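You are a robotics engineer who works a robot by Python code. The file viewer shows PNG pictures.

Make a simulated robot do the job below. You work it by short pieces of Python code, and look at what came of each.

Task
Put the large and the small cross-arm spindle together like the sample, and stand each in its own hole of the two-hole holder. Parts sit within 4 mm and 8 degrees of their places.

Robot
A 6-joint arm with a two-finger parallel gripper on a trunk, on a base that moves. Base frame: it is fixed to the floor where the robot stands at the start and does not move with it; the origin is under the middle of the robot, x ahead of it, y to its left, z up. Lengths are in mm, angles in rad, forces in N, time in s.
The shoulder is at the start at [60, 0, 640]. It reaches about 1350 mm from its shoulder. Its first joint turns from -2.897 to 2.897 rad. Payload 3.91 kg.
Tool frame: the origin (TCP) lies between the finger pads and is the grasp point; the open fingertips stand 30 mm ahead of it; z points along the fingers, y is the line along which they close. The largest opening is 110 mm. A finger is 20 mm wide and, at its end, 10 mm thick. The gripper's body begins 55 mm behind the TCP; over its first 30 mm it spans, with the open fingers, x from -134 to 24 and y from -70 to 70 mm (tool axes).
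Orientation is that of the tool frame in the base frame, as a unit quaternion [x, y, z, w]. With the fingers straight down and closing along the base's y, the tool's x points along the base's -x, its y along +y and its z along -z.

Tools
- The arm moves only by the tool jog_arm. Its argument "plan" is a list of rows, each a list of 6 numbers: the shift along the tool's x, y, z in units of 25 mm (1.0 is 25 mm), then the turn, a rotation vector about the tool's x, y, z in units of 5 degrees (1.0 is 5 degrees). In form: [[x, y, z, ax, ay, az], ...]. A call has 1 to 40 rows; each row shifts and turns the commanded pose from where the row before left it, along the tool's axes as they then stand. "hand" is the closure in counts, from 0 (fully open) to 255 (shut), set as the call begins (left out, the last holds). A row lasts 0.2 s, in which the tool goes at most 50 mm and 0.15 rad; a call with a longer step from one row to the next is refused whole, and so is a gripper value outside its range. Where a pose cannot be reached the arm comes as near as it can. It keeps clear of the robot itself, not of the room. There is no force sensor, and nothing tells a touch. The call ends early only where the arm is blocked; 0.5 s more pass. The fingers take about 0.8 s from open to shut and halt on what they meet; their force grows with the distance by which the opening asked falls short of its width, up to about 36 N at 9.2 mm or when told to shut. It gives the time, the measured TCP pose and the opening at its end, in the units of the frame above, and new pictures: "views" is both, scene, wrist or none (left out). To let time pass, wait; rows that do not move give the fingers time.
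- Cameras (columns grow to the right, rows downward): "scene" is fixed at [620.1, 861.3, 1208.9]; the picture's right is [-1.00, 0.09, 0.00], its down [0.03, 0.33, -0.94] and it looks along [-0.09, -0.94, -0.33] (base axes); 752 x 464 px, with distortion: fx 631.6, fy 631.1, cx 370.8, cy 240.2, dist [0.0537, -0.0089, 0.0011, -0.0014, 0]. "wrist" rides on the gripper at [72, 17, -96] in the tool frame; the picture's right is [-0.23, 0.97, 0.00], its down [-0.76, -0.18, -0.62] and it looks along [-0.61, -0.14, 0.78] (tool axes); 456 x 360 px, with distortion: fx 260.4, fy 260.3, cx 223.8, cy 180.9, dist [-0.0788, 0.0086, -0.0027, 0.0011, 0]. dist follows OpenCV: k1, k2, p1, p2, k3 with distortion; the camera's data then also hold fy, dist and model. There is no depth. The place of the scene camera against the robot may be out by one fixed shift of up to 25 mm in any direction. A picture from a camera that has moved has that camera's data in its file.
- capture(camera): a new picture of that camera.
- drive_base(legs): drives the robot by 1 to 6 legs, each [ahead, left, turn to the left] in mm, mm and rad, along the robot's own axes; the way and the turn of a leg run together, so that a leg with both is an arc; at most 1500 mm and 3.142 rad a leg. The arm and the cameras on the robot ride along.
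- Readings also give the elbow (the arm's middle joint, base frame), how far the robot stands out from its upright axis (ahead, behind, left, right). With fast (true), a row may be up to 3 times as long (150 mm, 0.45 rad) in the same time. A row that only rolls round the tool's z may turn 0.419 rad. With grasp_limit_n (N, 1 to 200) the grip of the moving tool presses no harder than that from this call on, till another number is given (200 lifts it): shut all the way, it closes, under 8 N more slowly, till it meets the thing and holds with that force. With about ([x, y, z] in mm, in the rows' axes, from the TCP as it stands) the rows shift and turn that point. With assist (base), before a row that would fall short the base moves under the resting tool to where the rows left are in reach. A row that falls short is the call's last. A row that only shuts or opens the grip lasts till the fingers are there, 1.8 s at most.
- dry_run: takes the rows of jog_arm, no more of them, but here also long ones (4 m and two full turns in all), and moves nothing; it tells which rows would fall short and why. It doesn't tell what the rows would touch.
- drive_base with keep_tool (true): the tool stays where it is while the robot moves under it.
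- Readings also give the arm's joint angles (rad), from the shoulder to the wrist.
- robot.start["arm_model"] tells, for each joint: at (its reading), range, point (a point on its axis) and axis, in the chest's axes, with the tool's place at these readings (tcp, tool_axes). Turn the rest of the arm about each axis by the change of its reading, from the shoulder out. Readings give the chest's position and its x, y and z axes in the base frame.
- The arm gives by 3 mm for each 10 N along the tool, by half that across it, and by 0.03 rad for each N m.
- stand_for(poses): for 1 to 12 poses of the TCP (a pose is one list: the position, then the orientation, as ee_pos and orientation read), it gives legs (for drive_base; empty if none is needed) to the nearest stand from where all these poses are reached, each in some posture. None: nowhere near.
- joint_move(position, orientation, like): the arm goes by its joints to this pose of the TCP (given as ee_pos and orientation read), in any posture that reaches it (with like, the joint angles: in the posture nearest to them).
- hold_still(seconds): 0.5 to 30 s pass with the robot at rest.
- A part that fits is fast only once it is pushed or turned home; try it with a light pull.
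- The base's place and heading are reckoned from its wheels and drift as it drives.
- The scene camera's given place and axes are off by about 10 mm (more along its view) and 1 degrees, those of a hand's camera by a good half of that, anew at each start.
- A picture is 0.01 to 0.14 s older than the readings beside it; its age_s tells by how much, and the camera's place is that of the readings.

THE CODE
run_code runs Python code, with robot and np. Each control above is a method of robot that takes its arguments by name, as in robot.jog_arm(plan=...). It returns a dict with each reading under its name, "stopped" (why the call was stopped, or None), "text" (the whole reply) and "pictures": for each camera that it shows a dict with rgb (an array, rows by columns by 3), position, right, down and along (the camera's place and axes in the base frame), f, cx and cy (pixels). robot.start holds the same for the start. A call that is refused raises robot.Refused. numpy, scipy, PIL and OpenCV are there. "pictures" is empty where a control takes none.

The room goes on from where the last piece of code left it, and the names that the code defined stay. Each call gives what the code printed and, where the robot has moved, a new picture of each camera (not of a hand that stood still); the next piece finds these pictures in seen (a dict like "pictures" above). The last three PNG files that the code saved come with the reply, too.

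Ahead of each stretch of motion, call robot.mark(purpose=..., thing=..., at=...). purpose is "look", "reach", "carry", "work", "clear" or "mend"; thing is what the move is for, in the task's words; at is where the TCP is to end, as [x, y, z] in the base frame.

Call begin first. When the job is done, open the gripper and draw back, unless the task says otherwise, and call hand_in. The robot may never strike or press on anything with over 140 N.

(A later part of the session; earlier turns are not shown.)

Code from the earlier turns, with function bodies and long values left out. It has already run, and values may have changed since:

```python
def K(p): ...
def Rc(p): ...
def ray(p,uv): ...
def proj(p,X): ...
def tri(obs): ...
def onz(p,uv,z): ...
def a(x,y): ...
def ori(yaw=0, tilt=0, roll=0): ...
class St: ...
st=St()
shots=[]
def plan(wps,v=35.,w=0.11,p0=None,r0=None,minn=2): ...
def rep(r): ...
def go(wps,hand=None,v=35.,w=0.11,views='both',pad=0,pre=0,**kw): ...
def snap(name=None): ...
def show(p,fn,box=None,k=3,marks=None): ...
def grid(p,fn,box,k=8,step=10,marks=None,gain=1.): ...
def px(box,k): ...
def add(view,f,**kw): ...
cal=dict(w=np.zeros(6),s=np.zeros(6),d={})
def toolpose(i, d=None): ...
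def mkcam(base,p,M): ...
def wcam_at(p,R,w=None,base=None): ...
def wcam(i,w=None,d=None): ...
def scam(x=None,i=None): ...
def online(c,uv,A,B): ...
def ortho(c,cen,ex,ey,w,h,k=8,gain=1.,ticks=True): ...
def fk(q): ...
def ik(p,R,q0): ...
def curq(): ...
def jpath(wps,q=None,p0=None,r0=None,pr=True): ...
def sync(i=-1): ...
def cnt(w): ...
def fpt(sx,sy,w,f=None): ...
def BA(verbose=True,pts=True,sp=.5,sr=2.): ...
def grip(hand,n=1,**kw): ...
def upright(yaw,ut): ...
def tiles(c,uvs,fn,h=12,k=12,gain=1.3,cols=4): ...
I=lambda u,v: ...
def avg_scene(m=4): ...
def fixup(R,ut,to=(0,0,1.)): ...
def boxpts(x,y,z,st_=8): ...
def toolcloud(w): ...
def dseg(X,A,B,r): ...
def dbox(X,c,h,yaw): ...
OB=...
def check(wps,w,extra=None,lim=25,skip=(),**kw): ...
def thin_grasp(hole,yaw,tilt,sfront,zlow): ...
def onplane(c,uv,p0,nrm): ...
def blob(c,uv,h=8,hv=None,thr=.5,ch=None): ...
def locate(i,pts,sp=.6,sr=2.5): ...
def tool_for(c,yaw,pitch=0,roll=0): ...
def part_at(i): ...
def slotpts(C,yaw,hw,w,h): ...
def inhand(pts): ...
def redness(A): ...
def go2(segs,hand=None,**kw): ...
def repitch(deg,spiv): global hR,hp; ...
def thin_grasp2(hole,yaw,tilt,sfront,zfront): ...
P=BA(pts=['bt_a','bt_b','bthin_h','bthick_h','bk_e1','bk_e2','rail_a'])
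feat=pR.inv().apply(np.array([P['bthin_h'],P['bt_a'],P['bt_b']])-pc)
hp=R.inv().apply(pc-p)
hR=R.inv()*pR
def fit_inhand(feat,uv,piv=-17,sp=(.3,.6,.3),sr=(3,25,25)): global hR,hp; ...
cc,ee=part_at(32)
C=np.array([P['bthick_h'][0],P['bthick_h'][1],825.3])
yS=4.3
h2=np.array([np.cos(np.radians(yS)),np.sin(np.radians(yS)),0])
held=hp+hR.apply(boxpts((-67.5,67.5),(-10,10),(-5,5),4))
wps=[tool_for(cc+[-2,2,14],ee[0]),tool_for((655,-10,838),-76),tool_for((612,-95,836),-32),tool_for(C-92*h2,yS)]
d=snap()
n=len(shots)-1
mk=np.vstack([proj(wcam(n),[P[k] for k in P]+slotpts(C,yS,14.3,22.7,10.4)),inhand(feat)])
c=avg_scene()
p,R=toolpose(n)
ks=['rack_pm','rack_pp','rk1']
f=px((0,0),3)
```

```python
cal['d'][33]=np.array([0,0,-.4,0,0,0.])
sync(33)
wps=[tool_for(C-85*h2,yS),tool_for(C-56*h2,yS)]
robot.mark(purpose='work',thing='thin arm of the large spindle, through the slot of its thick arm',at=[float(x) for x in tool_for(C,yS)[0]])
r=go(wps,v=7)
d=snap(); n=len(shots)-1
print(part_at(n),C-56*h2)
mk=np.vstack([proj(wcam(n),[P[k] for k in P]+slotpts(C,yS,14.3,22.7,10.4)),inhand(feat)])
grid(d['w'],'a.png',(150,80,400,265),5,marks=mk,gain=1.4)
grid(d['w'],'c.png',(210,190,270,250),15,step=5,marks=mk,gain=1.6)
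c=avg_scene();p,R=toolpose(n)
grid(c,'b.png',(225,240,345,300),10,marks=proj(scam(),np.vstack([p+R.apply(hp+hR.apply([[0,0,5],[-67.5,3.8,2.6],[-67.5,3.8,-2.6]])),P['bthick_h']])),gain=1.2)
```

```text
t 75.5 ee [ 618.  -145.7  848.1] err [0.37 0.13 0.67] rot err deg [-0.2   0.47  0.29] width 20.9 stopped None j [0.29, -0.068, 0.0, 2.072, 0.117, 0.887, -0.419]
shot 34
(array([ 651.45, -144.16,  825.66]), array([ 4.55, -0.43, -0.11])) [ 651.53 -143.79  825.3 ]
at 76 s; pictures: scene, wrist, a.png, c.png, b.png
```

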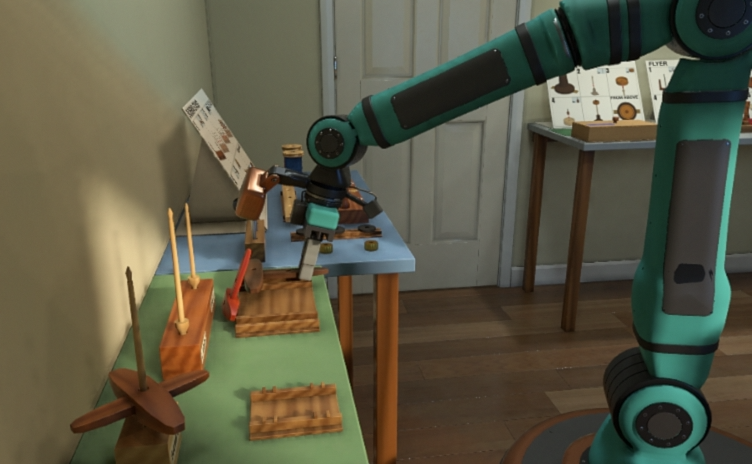

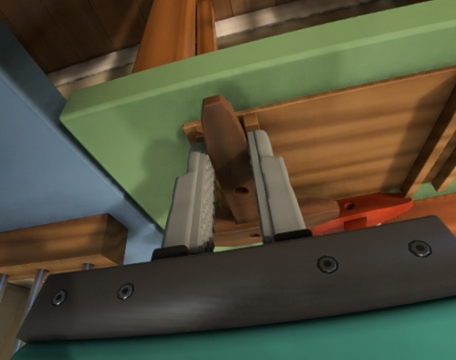

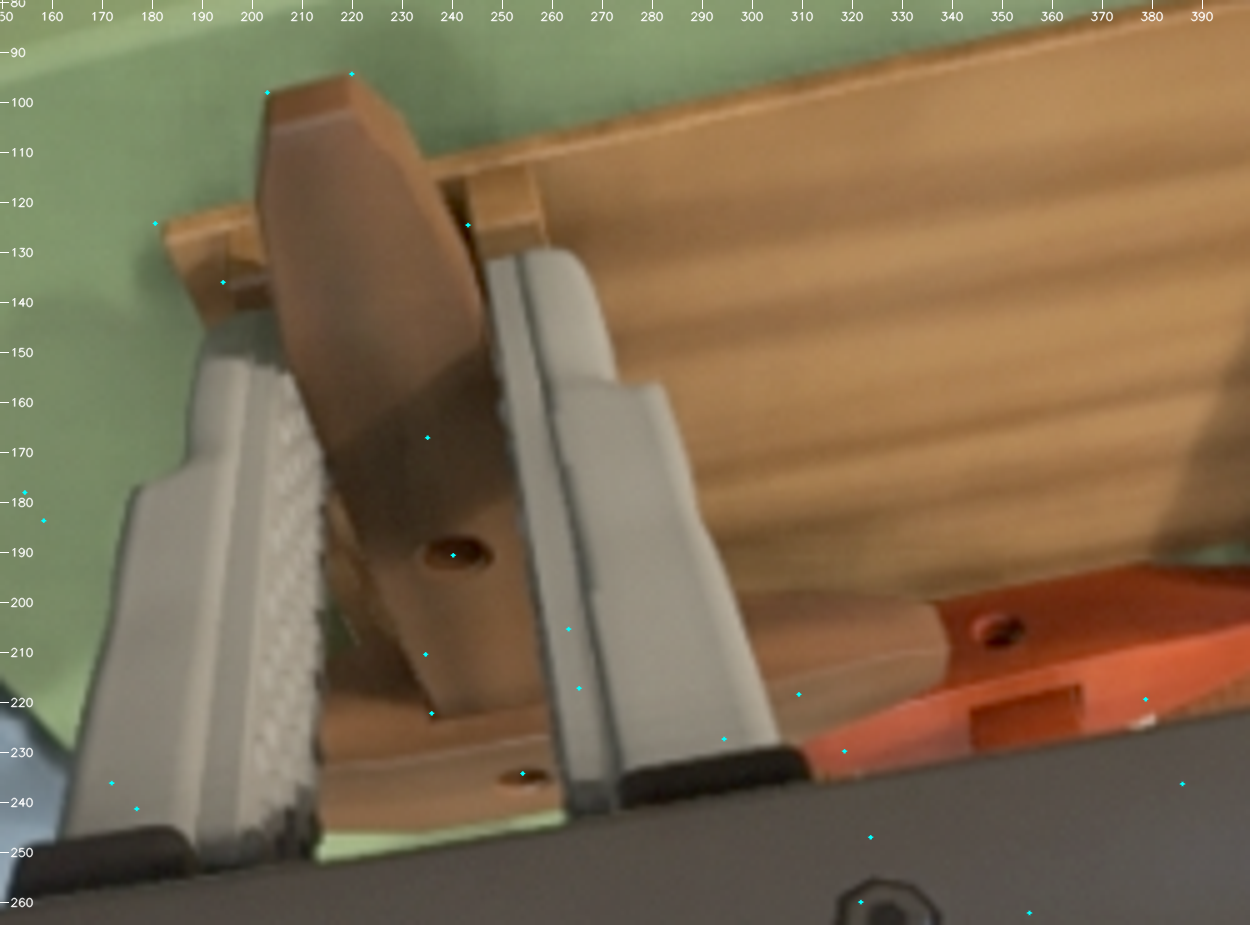

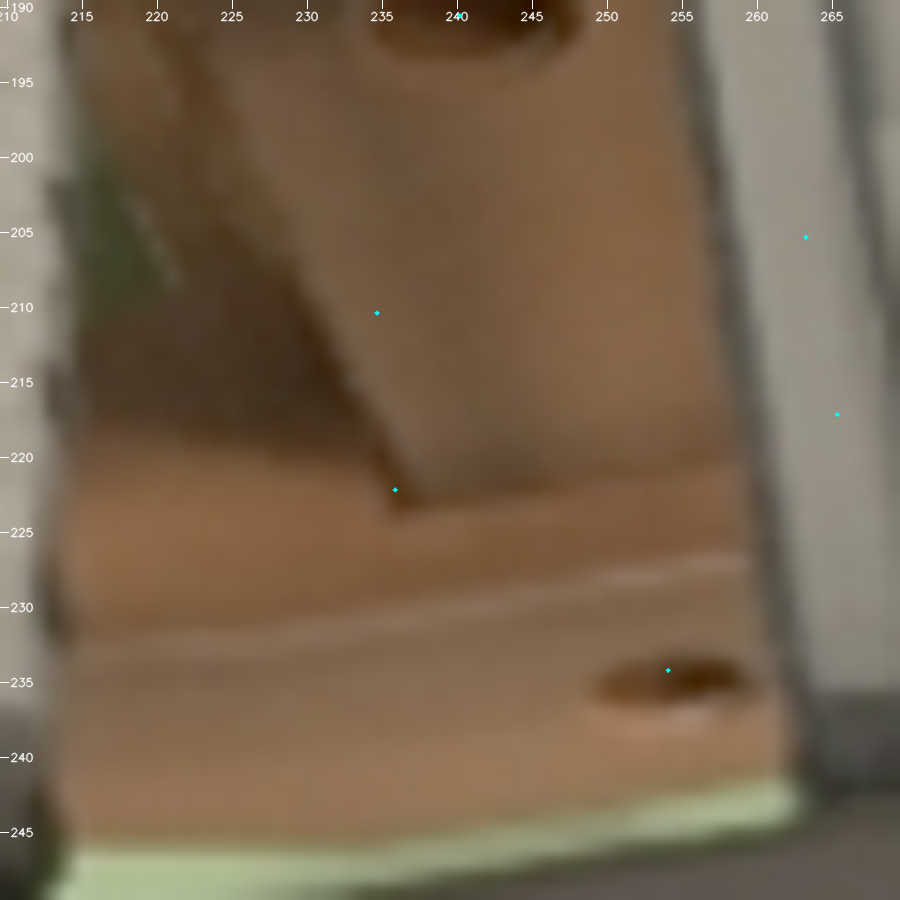

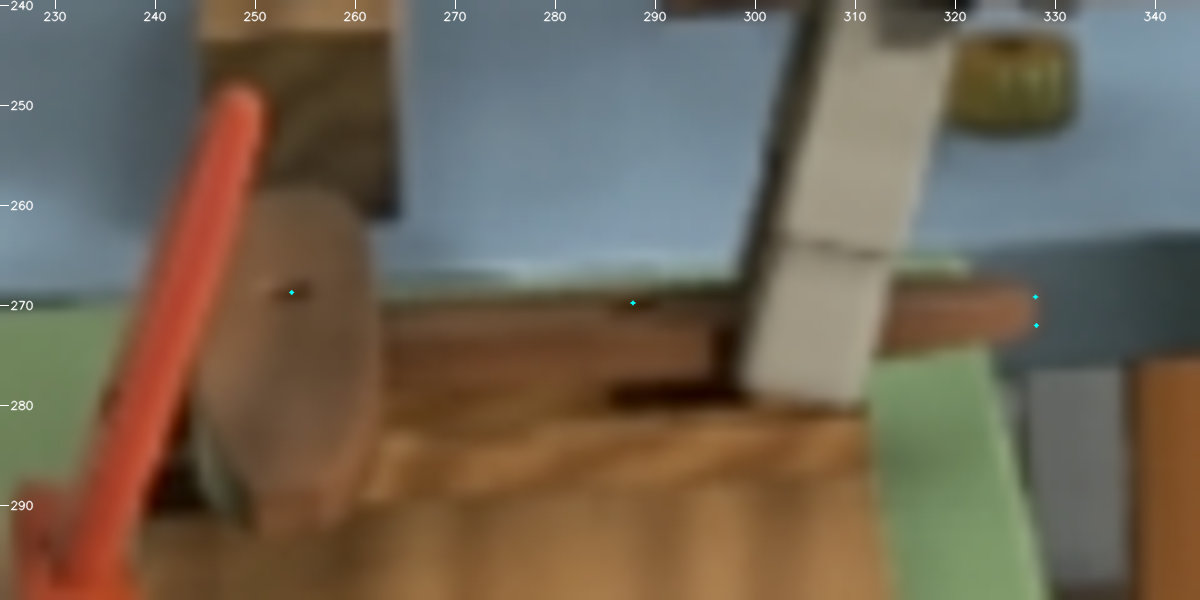

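```python
locate(34,dict(rack_mm=(181.9,124.0),rail_a=(196.2,136.4),rail_b=(245.2,124.7),bthick_h=(254.6,235.3)))
print(part_at(34));sync(34)
r=go([tool_for(C-46*h2-[0,0,.1],yS),tool_for(C-20*h2-[0,0,.1],yS)],v=7)
d=snap(); n=len(shots)-1
print(part_at(n),C-20*h2)
mk=np.vstack([proj(wcam(n),[P[k] for k in P]+slotpts(C,yS,14.3,22.7,10.4)),inhand(feat)])
grid(d['w'],'a.png',(130,50,380,255),5,marks=mk,gain=1.4)
c=avg_scene();p,R=toolpose(n)
grid(c,'b.png',(205,240,325,300),10,marks=proj(scam(),np.vstack([p+R.apply(hp+hR.apply([[0,0,5],[67.5,3.8,2.6],[-67.5,3.8,2.6],[-67.5,3.8,-2.6]])),P['bthick_h']])),gain=1.2)
```

```text
locate 34 [ 0.06 -0.92 -0.5  -0.99  1.09  2.49] res [ 0.2  0.3 -0.4 -0.2 -0.2  0.1  0.4 -0.5]
(array([ 651.48, -145.02,  825.12]), array([ 4.69, -0.5 , -0.16]))
t 77.5 ee [ 653.3 -141.3  846.7] err [-0.23  1.83 -0.63] rot err deg [-0.2  -0.46 -0.29] width 20.9 stopped None j [0.264, -0.017, 0.0, 2.019, 0.11, 0.871, -0.382]
shot 35
(array([ 687.17, -140.22,  824.66]), array([ 4.07,  0.44, -0.15])) [ 687.42 -141.09  825.3 ]
at 77 s; pictures: scene, wrist, a.png, b.png
```

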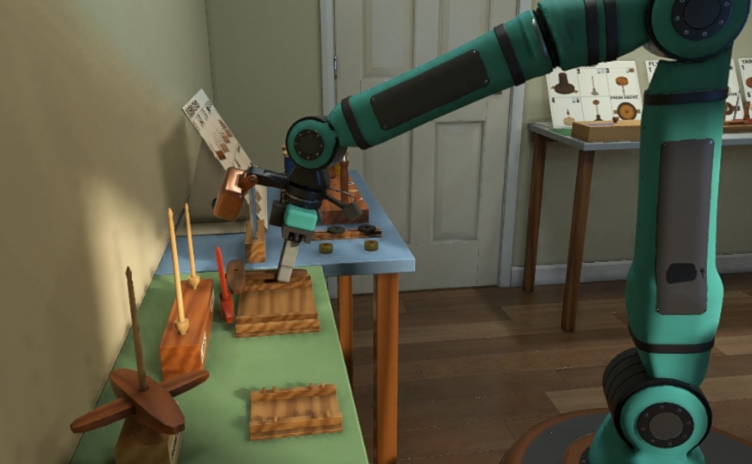

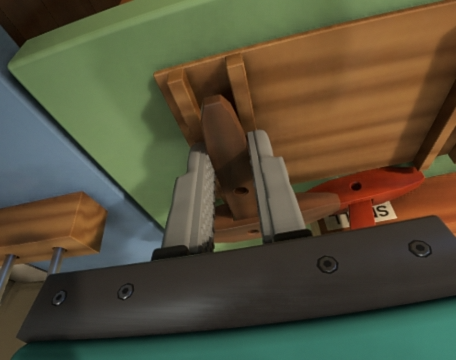

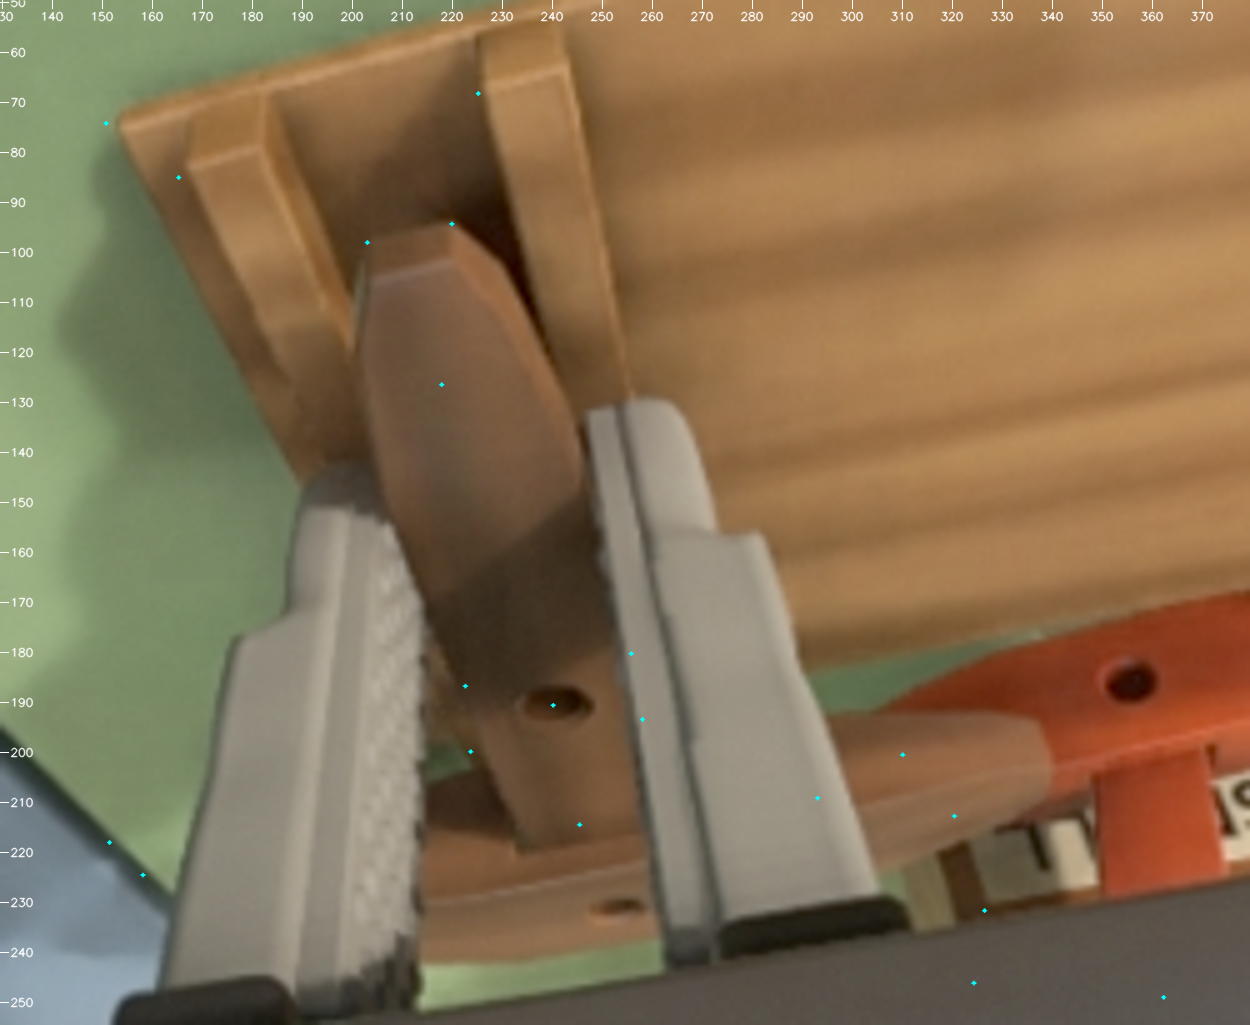

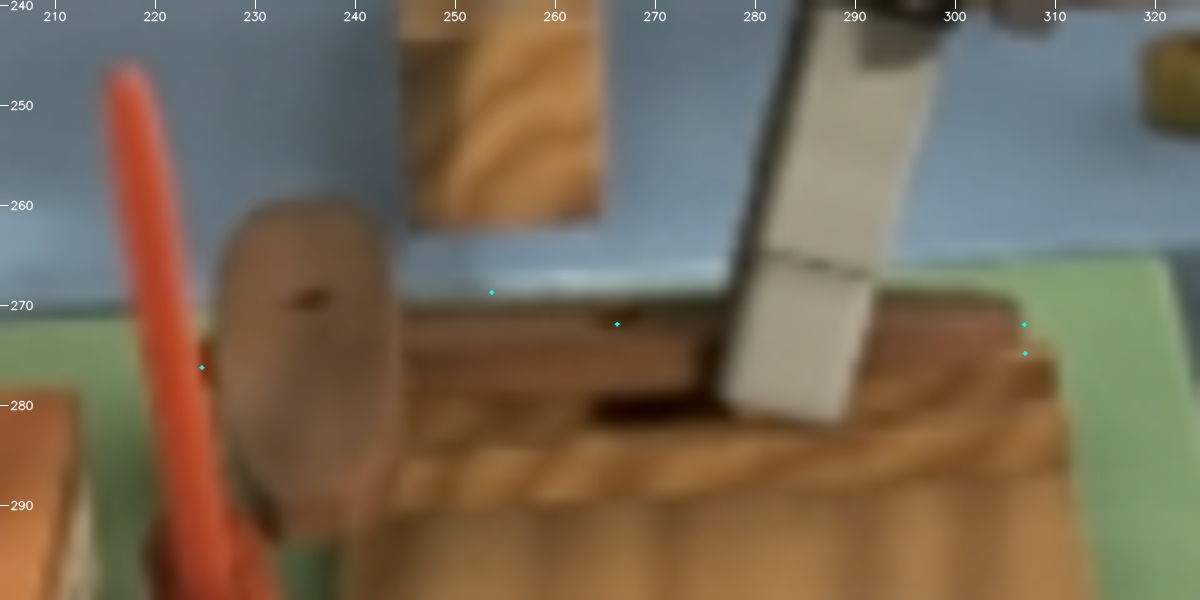

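```python
grid(shots[35]['w'],'a.png',(140,45,255,100),10,step=5,gain=1.3)
grid(shots[35]['w'],'b.png',(210,180,400,245),7,step=10,gain=1.5)
grid(c,'c.png',(205,240,265,330),11,gain=1.3)
```

```text
at 77 s; pictures: a.png, b.png, c.png
```

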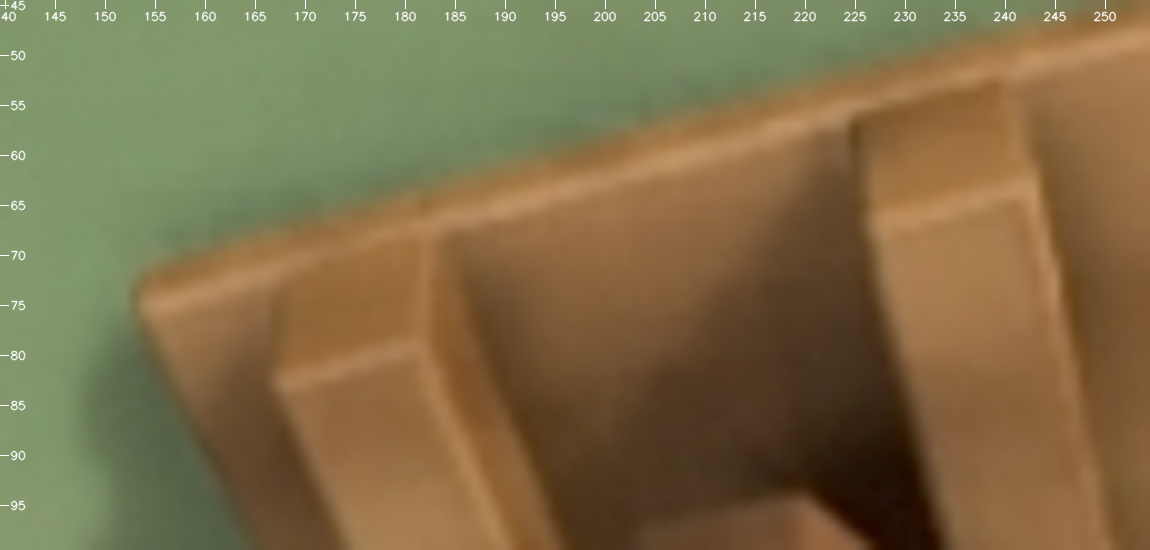

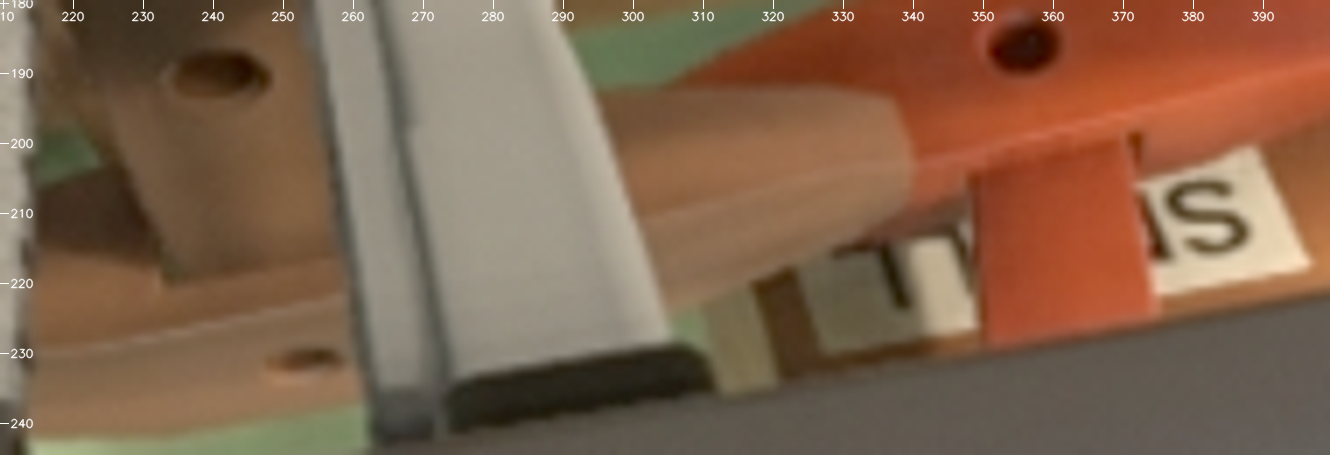

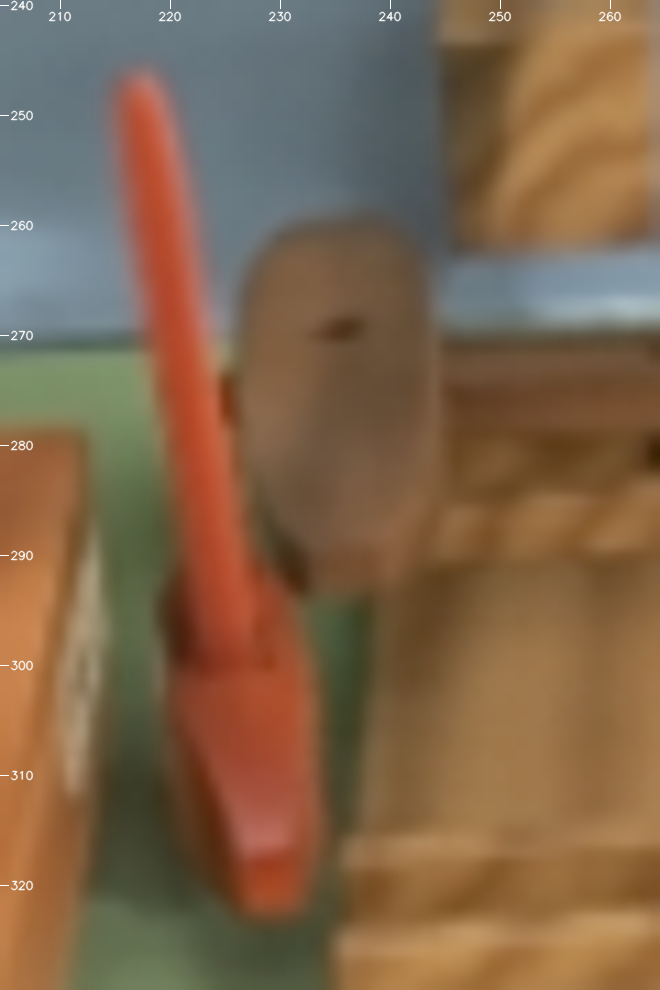

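```python
fa=px((140,45),10);fb=px((210,180),7);fc=px((205,240),11)
add(35,fa,rack_mm=(131,277),rail_a=(273,383),rail_b=(874,222));add(35,fb,sm2=(1256,146),sm3=(1312,265))
add(34,I,rack_mm=(181.9,124.0),rail_a=(196.2,136.4),rail_b=(245.2,124.7),bthick_h=(254.6,235.3))
P=BA(verbose=False);print(cal['w'],cal['d'][34],cal['d'][35],P['rail_a'],P['rail_b'],P['rack_mm'],P['bthick_h'])
print(part_at(34),part_at(35))
X,e=tri([(wcam(35),fb(305,363)),(scam(),fc(339,329))]);print('thick hole',X,e)
cc,ee=part_at(35);p,R=toolpose(35);print('in part frame',(R*hR).inv().apply(X-cc))
print('thin hole by scene',tri([(wcam(35),(240.5,190.4)),(scam(),(266.3,271.3))]))
```

```text
[ 6.48 -2.91 -1.75 -8.22 -4.49  5.52] [-0.12 -0.33 -0.54 -0.15  0.55  0.58] [ 0.11 -0.2   0.52 -0.24 -0.07  0.68] [ 614.76 -163.94  814.16] [ 612.49 -136.    814.14] [ 615.15 -172.41  801.62] [ 707.29 -139.42  836.48]
(array([ 651.32, -144.48,  825.1 ]), array([ 4.58, -0.46, -0.11])) (array([ 687.28, -140.41,  825.18]), array([ 4.11,  0.44, -0.17]))
thick hole [ 736.79 -136.64  837.13] [0.1, 0.1]
in part frame [49.75  0.17 11.56]
thin hole by scene (array([ 686.83, -140.22,  830.6 ]), [0.2, 0.2])
at 77 s; pictures: none, as the robot has not moved
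```

```python
repitch(-.75,-25);print(part_at(35))
sync(35);cc,ee=part_at(35)
b0=cc-44*h2;b0[2]=cc[2]+.7
C2=b0+49.7*h2;C2[2]=825.3
low=np.array([0,0,-.7])
robot.mark(purpose='mend',thing='thick arm of the large spindle, back onto the rails',at=[float(x) for x in tool_for(b0,yS)[0]])
r=go2([([tool_for(b0,yS,.8)],10,.1),([tool_for(C2-49.7*h2+low,yS,-.1),tool_for(C2-40*h2+low,yS,-.1)],3,.01)])
d=snap(); n=len(shots)-1
print(part_at(n),C2-40*h2)
mk=np.vstack([proj(wcam(n),[P[k] for k in ('rack_mm','rail_a','rail_b')]+[C2+[0,0,11.1]]),inhand(feat)])
grid(d['w'],'a.png',(150,80,400,265),5,marks=mk,gain=1.4)
c=avg_scene();p,R=toolpose(n)
grid(c,'b.png',(205,240,335,325),9,marks=proj(scam(),np.vstack([p+R.apply(hp+hR.apply([[0,0,5],[-67.5,3.8,2.6],[-67.5,3.8,-2.6]])),C2+[0,0,11.1]])),gain=1.2)
```

```text
(array([ 687.27, -140.41,  825.51]), array([ 4.11,  1.19, -0.17]))
t 80.6 ee [ 618.5 -144.8  848. ] err [-1.    0.2   1.09] rot err deg [ 0.22 -0.14  0.23] width 20.9 stopped None j [0.286, -0.065, 0.0, 2.066, 0.115, 0.894, -0.414]
shot 36
(array([ 652.39, -142.75,  825.74]), array([4.51, 0.04, 0.22])) [ 653.07 -142.98  825.3 ]
at 81 s; pictures: scene, wrist, a.png, b.png
```

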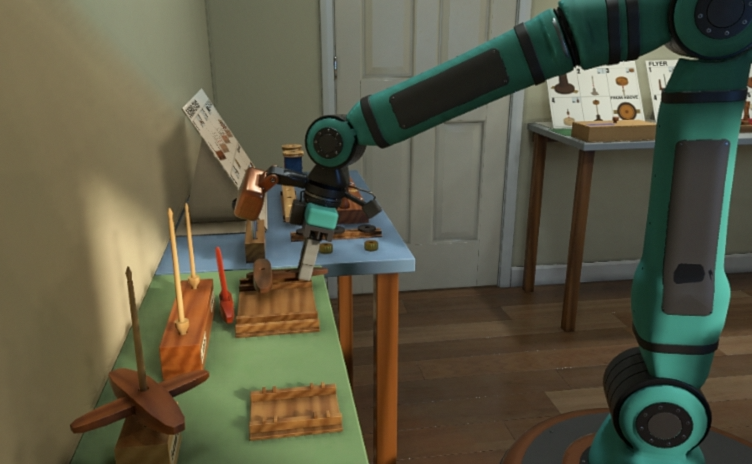

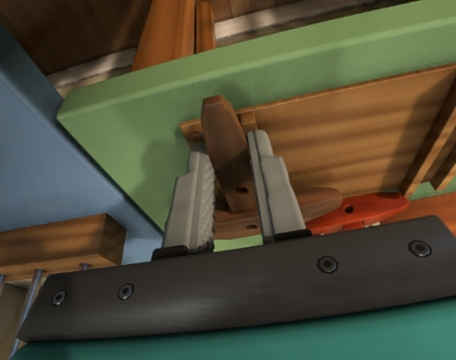

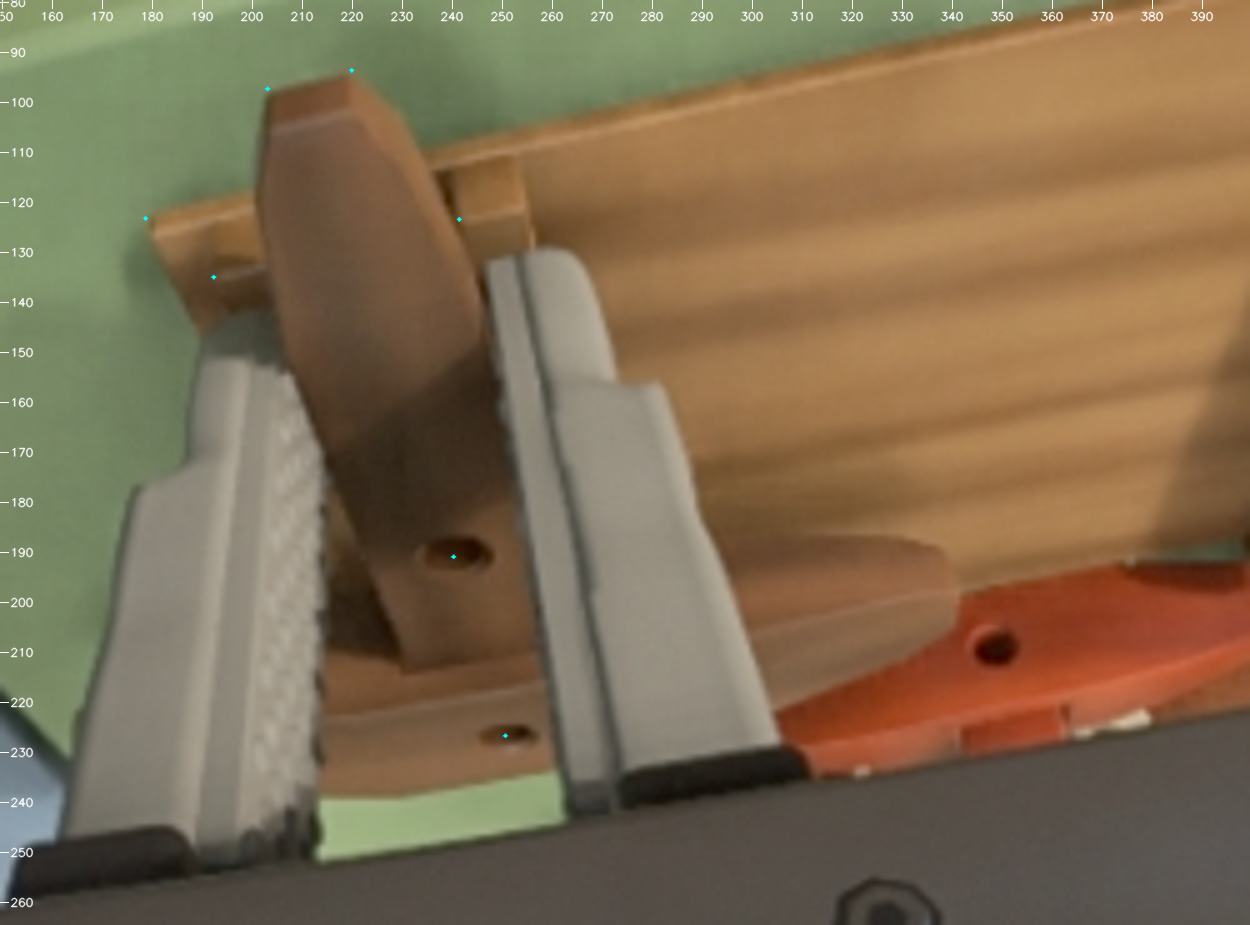

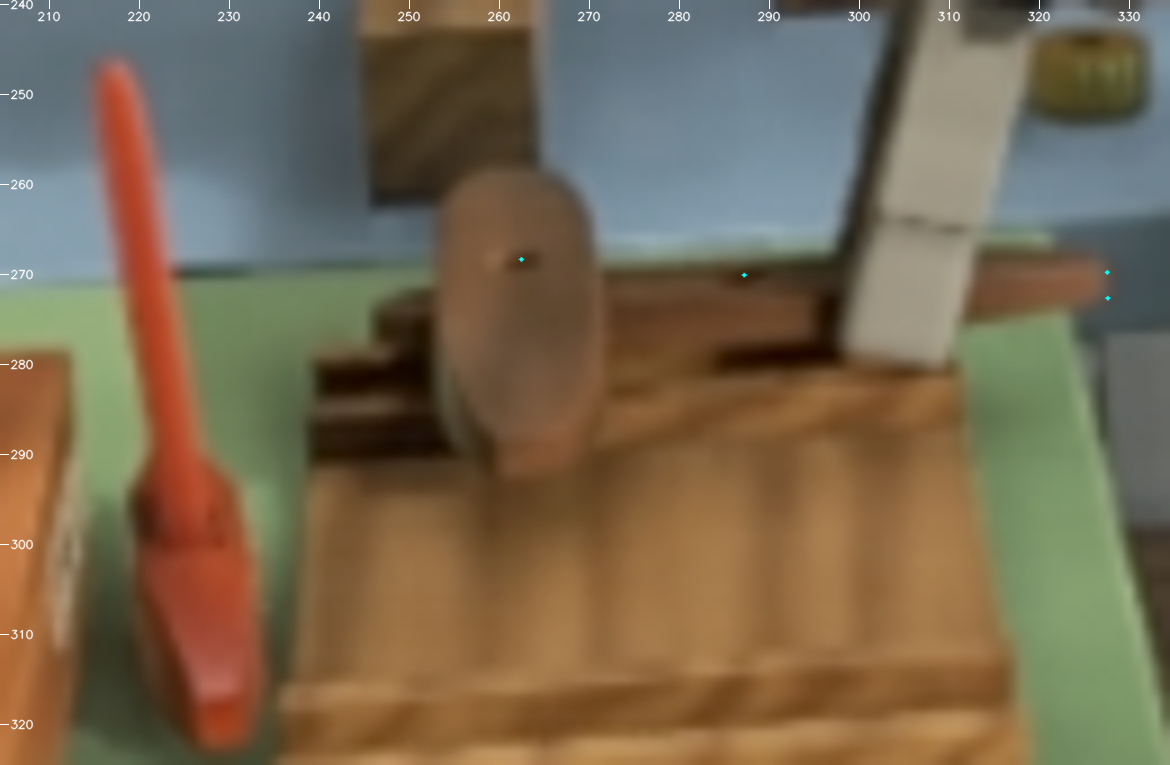

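```python
f=px((150,80),5)
locate(36,dict(rack_mm=f(148,214),rail_a=f(214,277),rail_b=f(458,218)))
print(part_at(36))
X,e=tri([(wcam(36),f(510,735)),(scam(),px((205,240),9)(512,260))]);print('thick hole',X,e)
sync(36);cc,ee=part_at(36)
t1=cc+4*h2;t2=cc+21*h2;t1[2]=t2[2]=824.7
robot.mark(purpose='work',thing='thin arm of the large spindle, through the slot of its thick arm',at=[float(x) for x in tool_for(C2,yS)[0]])
r=go([tool_for(t1,ee[0],-.1,0),tool_for(t2,ee[0],-.1,0)],v=5)
d=snap(); n=len(shots)-1
print(part_at(n),t2)
mk=np.vstack([proj(wcam(n),[P[k] for k in ('rack_mm','rail_a','rail_b')]+[X]),inhand(feat)])
grid(d['w'],'a.png',(150,60,400,255),5,marks=mk,gain=1.4)
c=avg_scene();p,R=toolpose(n)
grid(c,'b.png',(205,240,335,300),9,marks=proj(scam(),np.vstack([p+R.apply(hp+hR.apply([[0,0,5],[-67.5,3.8,2.6],[67.5,3.8,2.6]])),X])),gain=1.2)
```

```text
locate 36 [-0.06 -0.06  0.24 -0.6  -0.13  0.07] res [-0.4  0.5  0.  -0.3  0.3 -0.1]
(array([ 652.33, -142.82,  825.98]), array([4.52, 0.05, 0.19]))
thick hole [ 694.44 -139.38  836.22] [0.2, 0.2]
t 82.5 ee [ 640.  -144.2  848.1] err [ 0.29 -0.81  1.09] rot err deg [0.2  0.43 0.01] width 20.9 stopped None j [0.271, -0.028, 0.0, 2.028, 0.108, 0.902, -0.394]
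shot 37
(array([ 673.62, -141.23,  824.98]), array([ 4.57, -0.46,  0.2 ])) [ 673.27 -141.25  824.7 ]
at 83 s; pictures: scene, wrist, a.png, b.png
```

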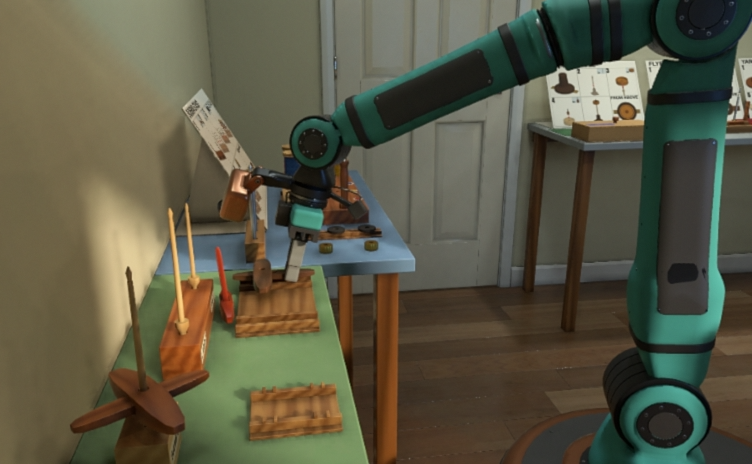

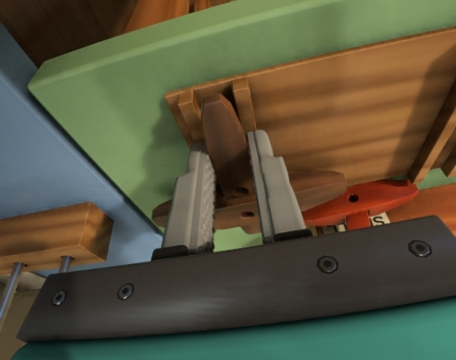

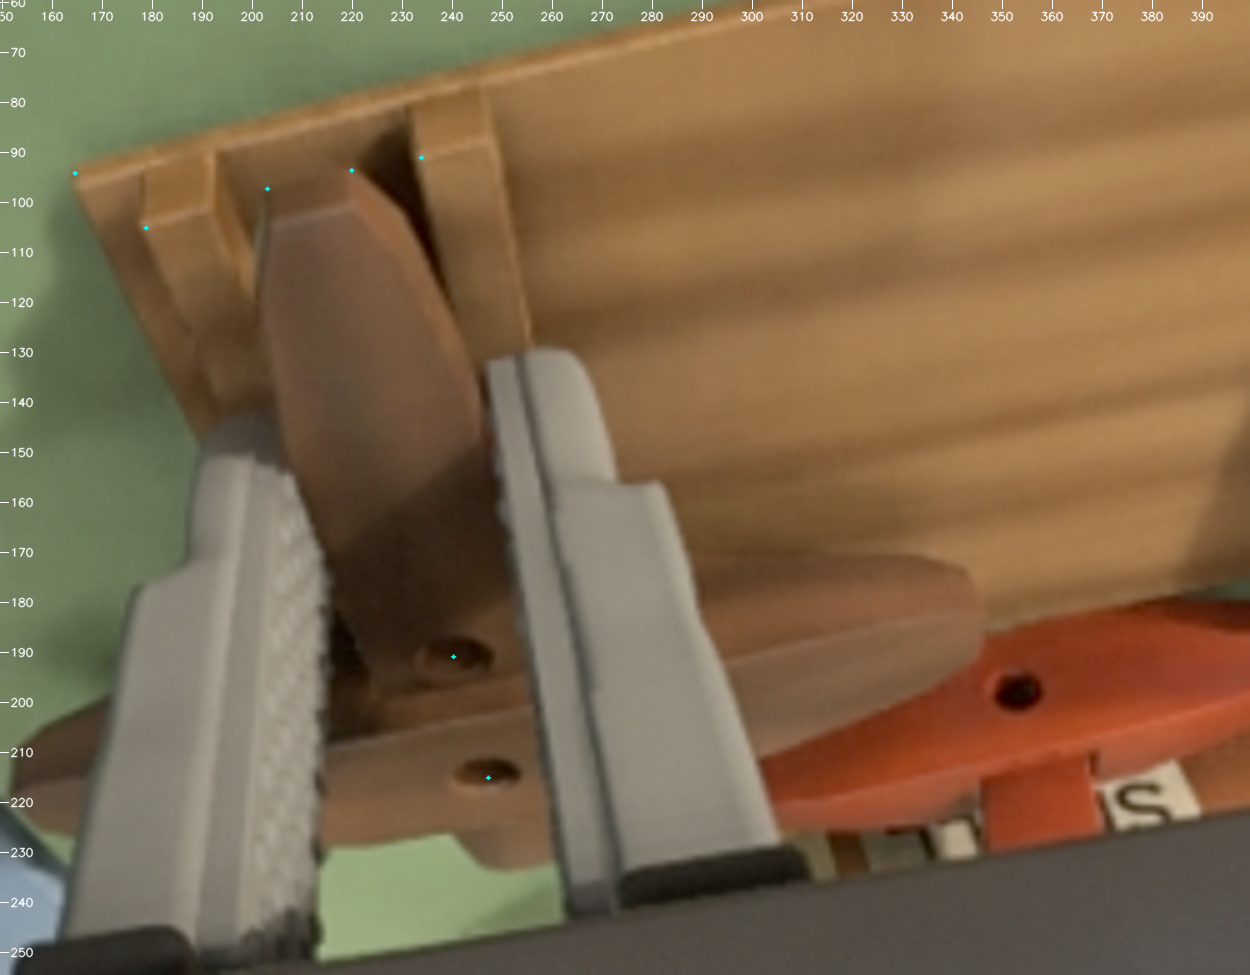

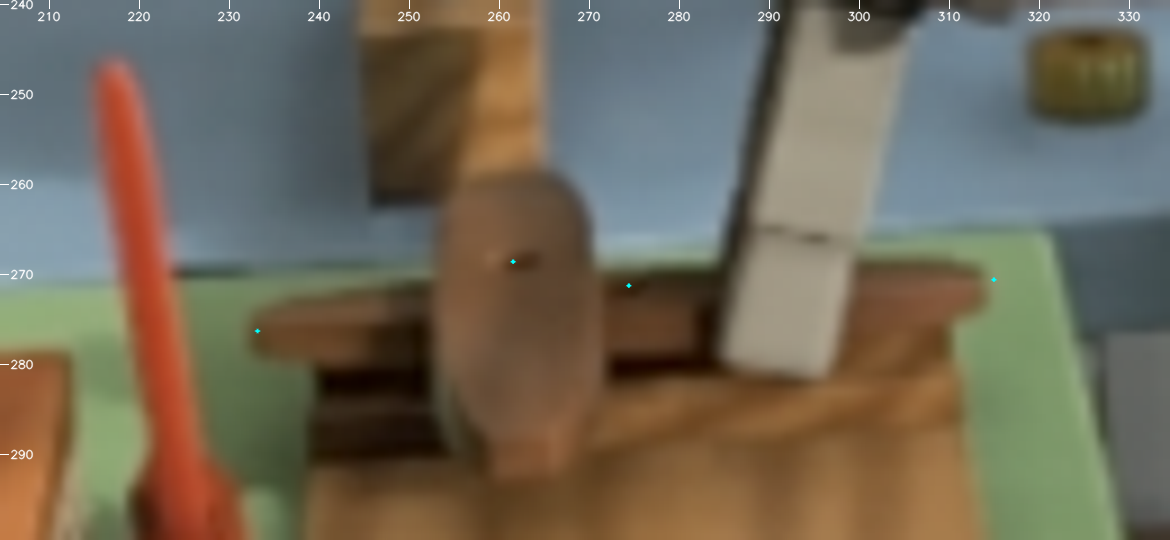

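```python
f=px((150,60),5)
locate(37,dict(rack_mm=f(73,170),rail_a=f(140,226),rail_b=f(419,157)))
cc,ee=part_at(37);print(cc,ee)
c37=wcam(37)
hk=onz(c37,f(486,773),836.35);hn=onz(c37,f(454,654),830.2);print(hk,hn,(hk-hn)@h2,(hk-cc)@h2)
print('scene',(onz(c,px((205,240),9)(512,261),836.35)-(onz(c,px((205,240),9)(250,340),825.2)+onz(c,px((205,240),9)(988,290),825.2))/2)@h2)
sync(37)
gap=20.0
t2=cc+gap*h2;t2[2]=min(cc[2],825.0)
r=go([tool_for(t2,ee[0],ee[1],0)],v=5)
d=snap(); n=len(shots)-1
print(part_at(n),t2)
mk=np.vstack([proj(wcam(n),[P[k] for k in ('rack_mm','rail_a','rail_b')]+[hk]),inhand([[0,0,11.15]])])
grid(d['w'],'a.png',(130,40,400,255),5,marks=mk,gain=1.4)
c=avg_scene();p,R=toolpose(n)
grid(c,'b.png',(205,240,335,300),9,marks=proj(scam(),np.vstack([p+R.apply(hp+hR.apply([[-67.5,3.8,2.6],[67.5,3.8,2.6]])),hk])),gain=1.2)
```

```text
locate 37 [ 0.21  0.27 -0.01 -0.47 -0.26  0.48] res [-0.2  0.2  0.5  0.  -0.1 -0.2]
[ 673.84 -140.96  824.98] [ 4.59 -0.45  0.17]
[ 693.19 -139.25  836.35] [ 673.08 -140.8   830.2 ] 20.165781274525205 19.424893519666714
scene 19.839532771816614
t 84.1 ee [ 659.8 -143.2  846.8] err [-0.56 -1.56 -0.69] rot err deg [-0.23 -0.39 -0.01] width 20.9 stopped None j [0.258, 0.0, 0.0, 1.998, 0.096, 0.895, -0.379]
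shot 38
(array([ 693.52, -141.08,  824.59]), array([ 4.54, -0.12, -0.27])) [ 693.78 -139.46  824.98]
at 84 s; pictures: scene, wrist, a.png, b.png
```

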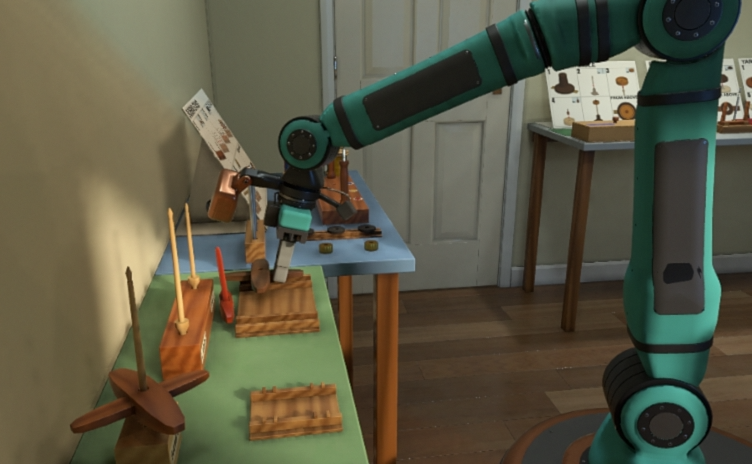

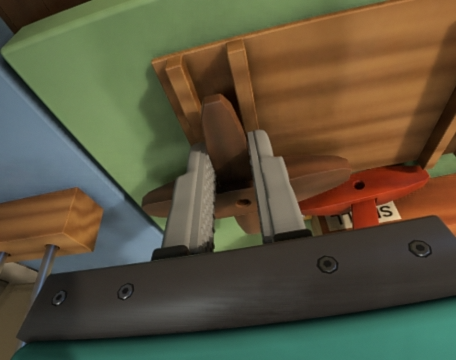

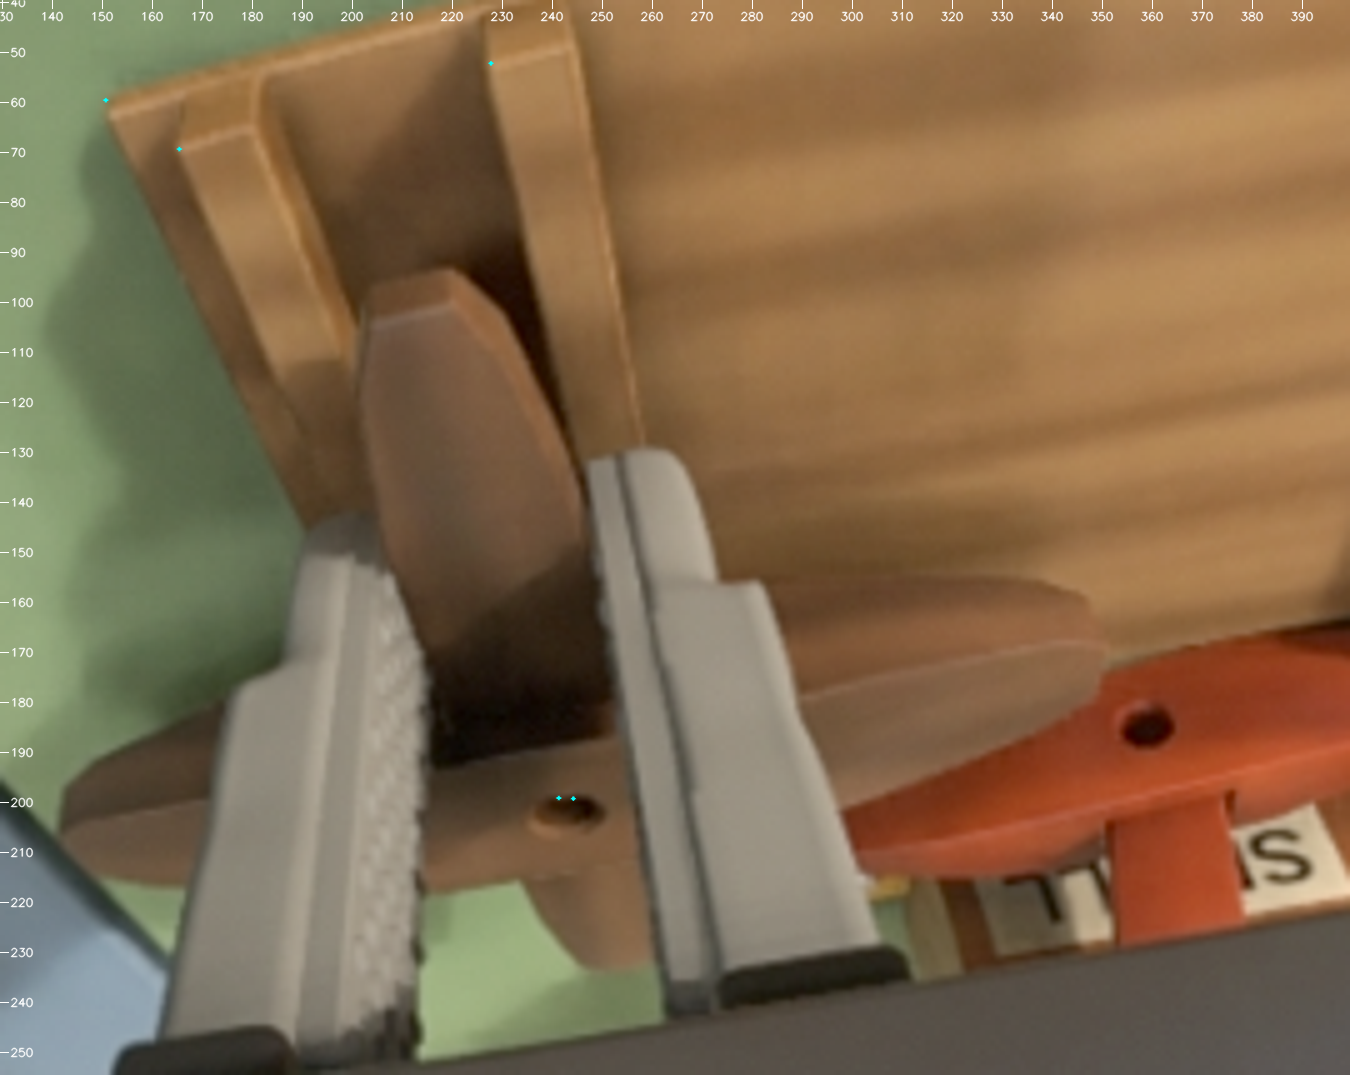

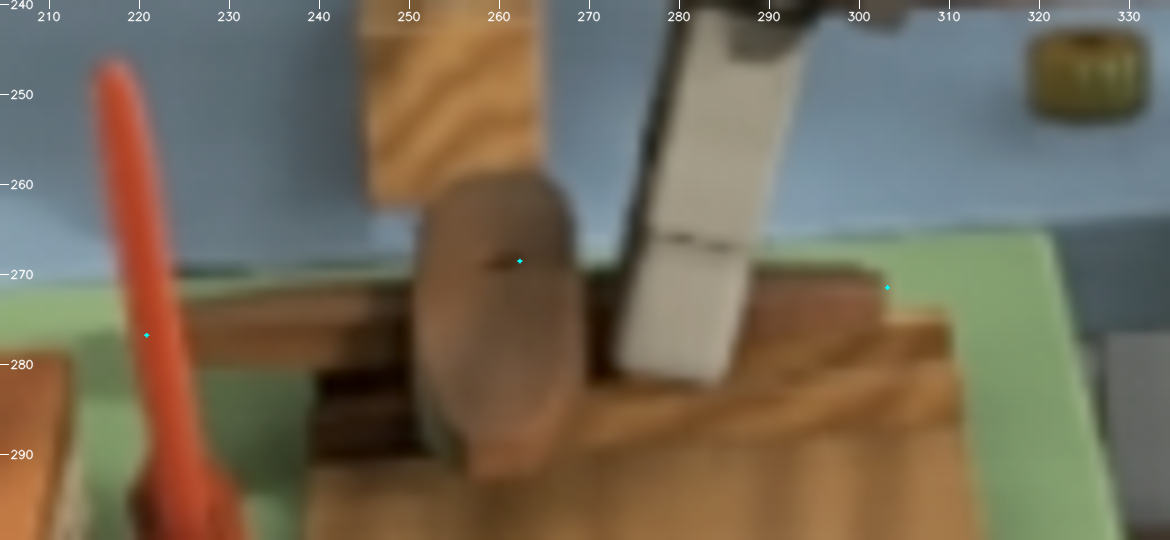

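```python
f=px((130,40),5)
locate(38,dict(rack_mm=f(106,101),rail_a=f(179,152),rail_b=f(491,67)))
cc,ee=part_at(38);print(cc,ee)
hk=onz(wcam(38),f(568,812),836.35);print(hk,(hk-cc)@h2,(hk-cc)@np.cross([0,0,1],h2))
gap=(hk-cc)@h2
sync(38)
r=go([(st.p+(gap+.3)*h2+[0,0,.35],st.R)],v=2)
d=snap(); n=len(shots)-1
print(part_at(n))
mk=np.vstack([proj(wcam(n),[P[k] for k in ('rack_mm','rail_a','rail_b')]+[hk]),inhand([[0,0,11.15]])])
grid(d['w'],'a.png',(130,40,400,255),5,marks=mk,gain=1.4)
c=avg_scene();p,R=toolpose(n)
grid(c,'b.png',(205,240,335,300),9,marks=proj(scam(),np.vstack([p+R.apply(hp+hR.apply([[-67.5,3.8,2.6],[67.5,3.8,2.6]])),hk])),gain=1.2)
```

```text
locate 38 [-0.22  0.04 -0.14 -0.32 -0.22  0.45] res [-0.   0.3  0.1 -0.1 -0.  -0.2]
[ 693.3  -141.02  824.46] [ 4.57 -0.11 -0.29]
[ 695.8  -140.08  836.35] 2.557708934465779 0.7524534520681616
t 85.0 ee [ 662.3 -142.7  845.7] err [-0.29  0.17 -1.42] rot err deg [-0.08 -0.03 -0.  ] width 20.9 stopped None j [0.257, 0.003, 0.0, 1.995, 0.096, 0.894, -0.375]
shot 39
(array([ 695.8 , -140.49,  824.54]), array([ 4.56, -0.09, -0.31]))
at 85 s; pictures: scene, wrist, a.png, b.png
```

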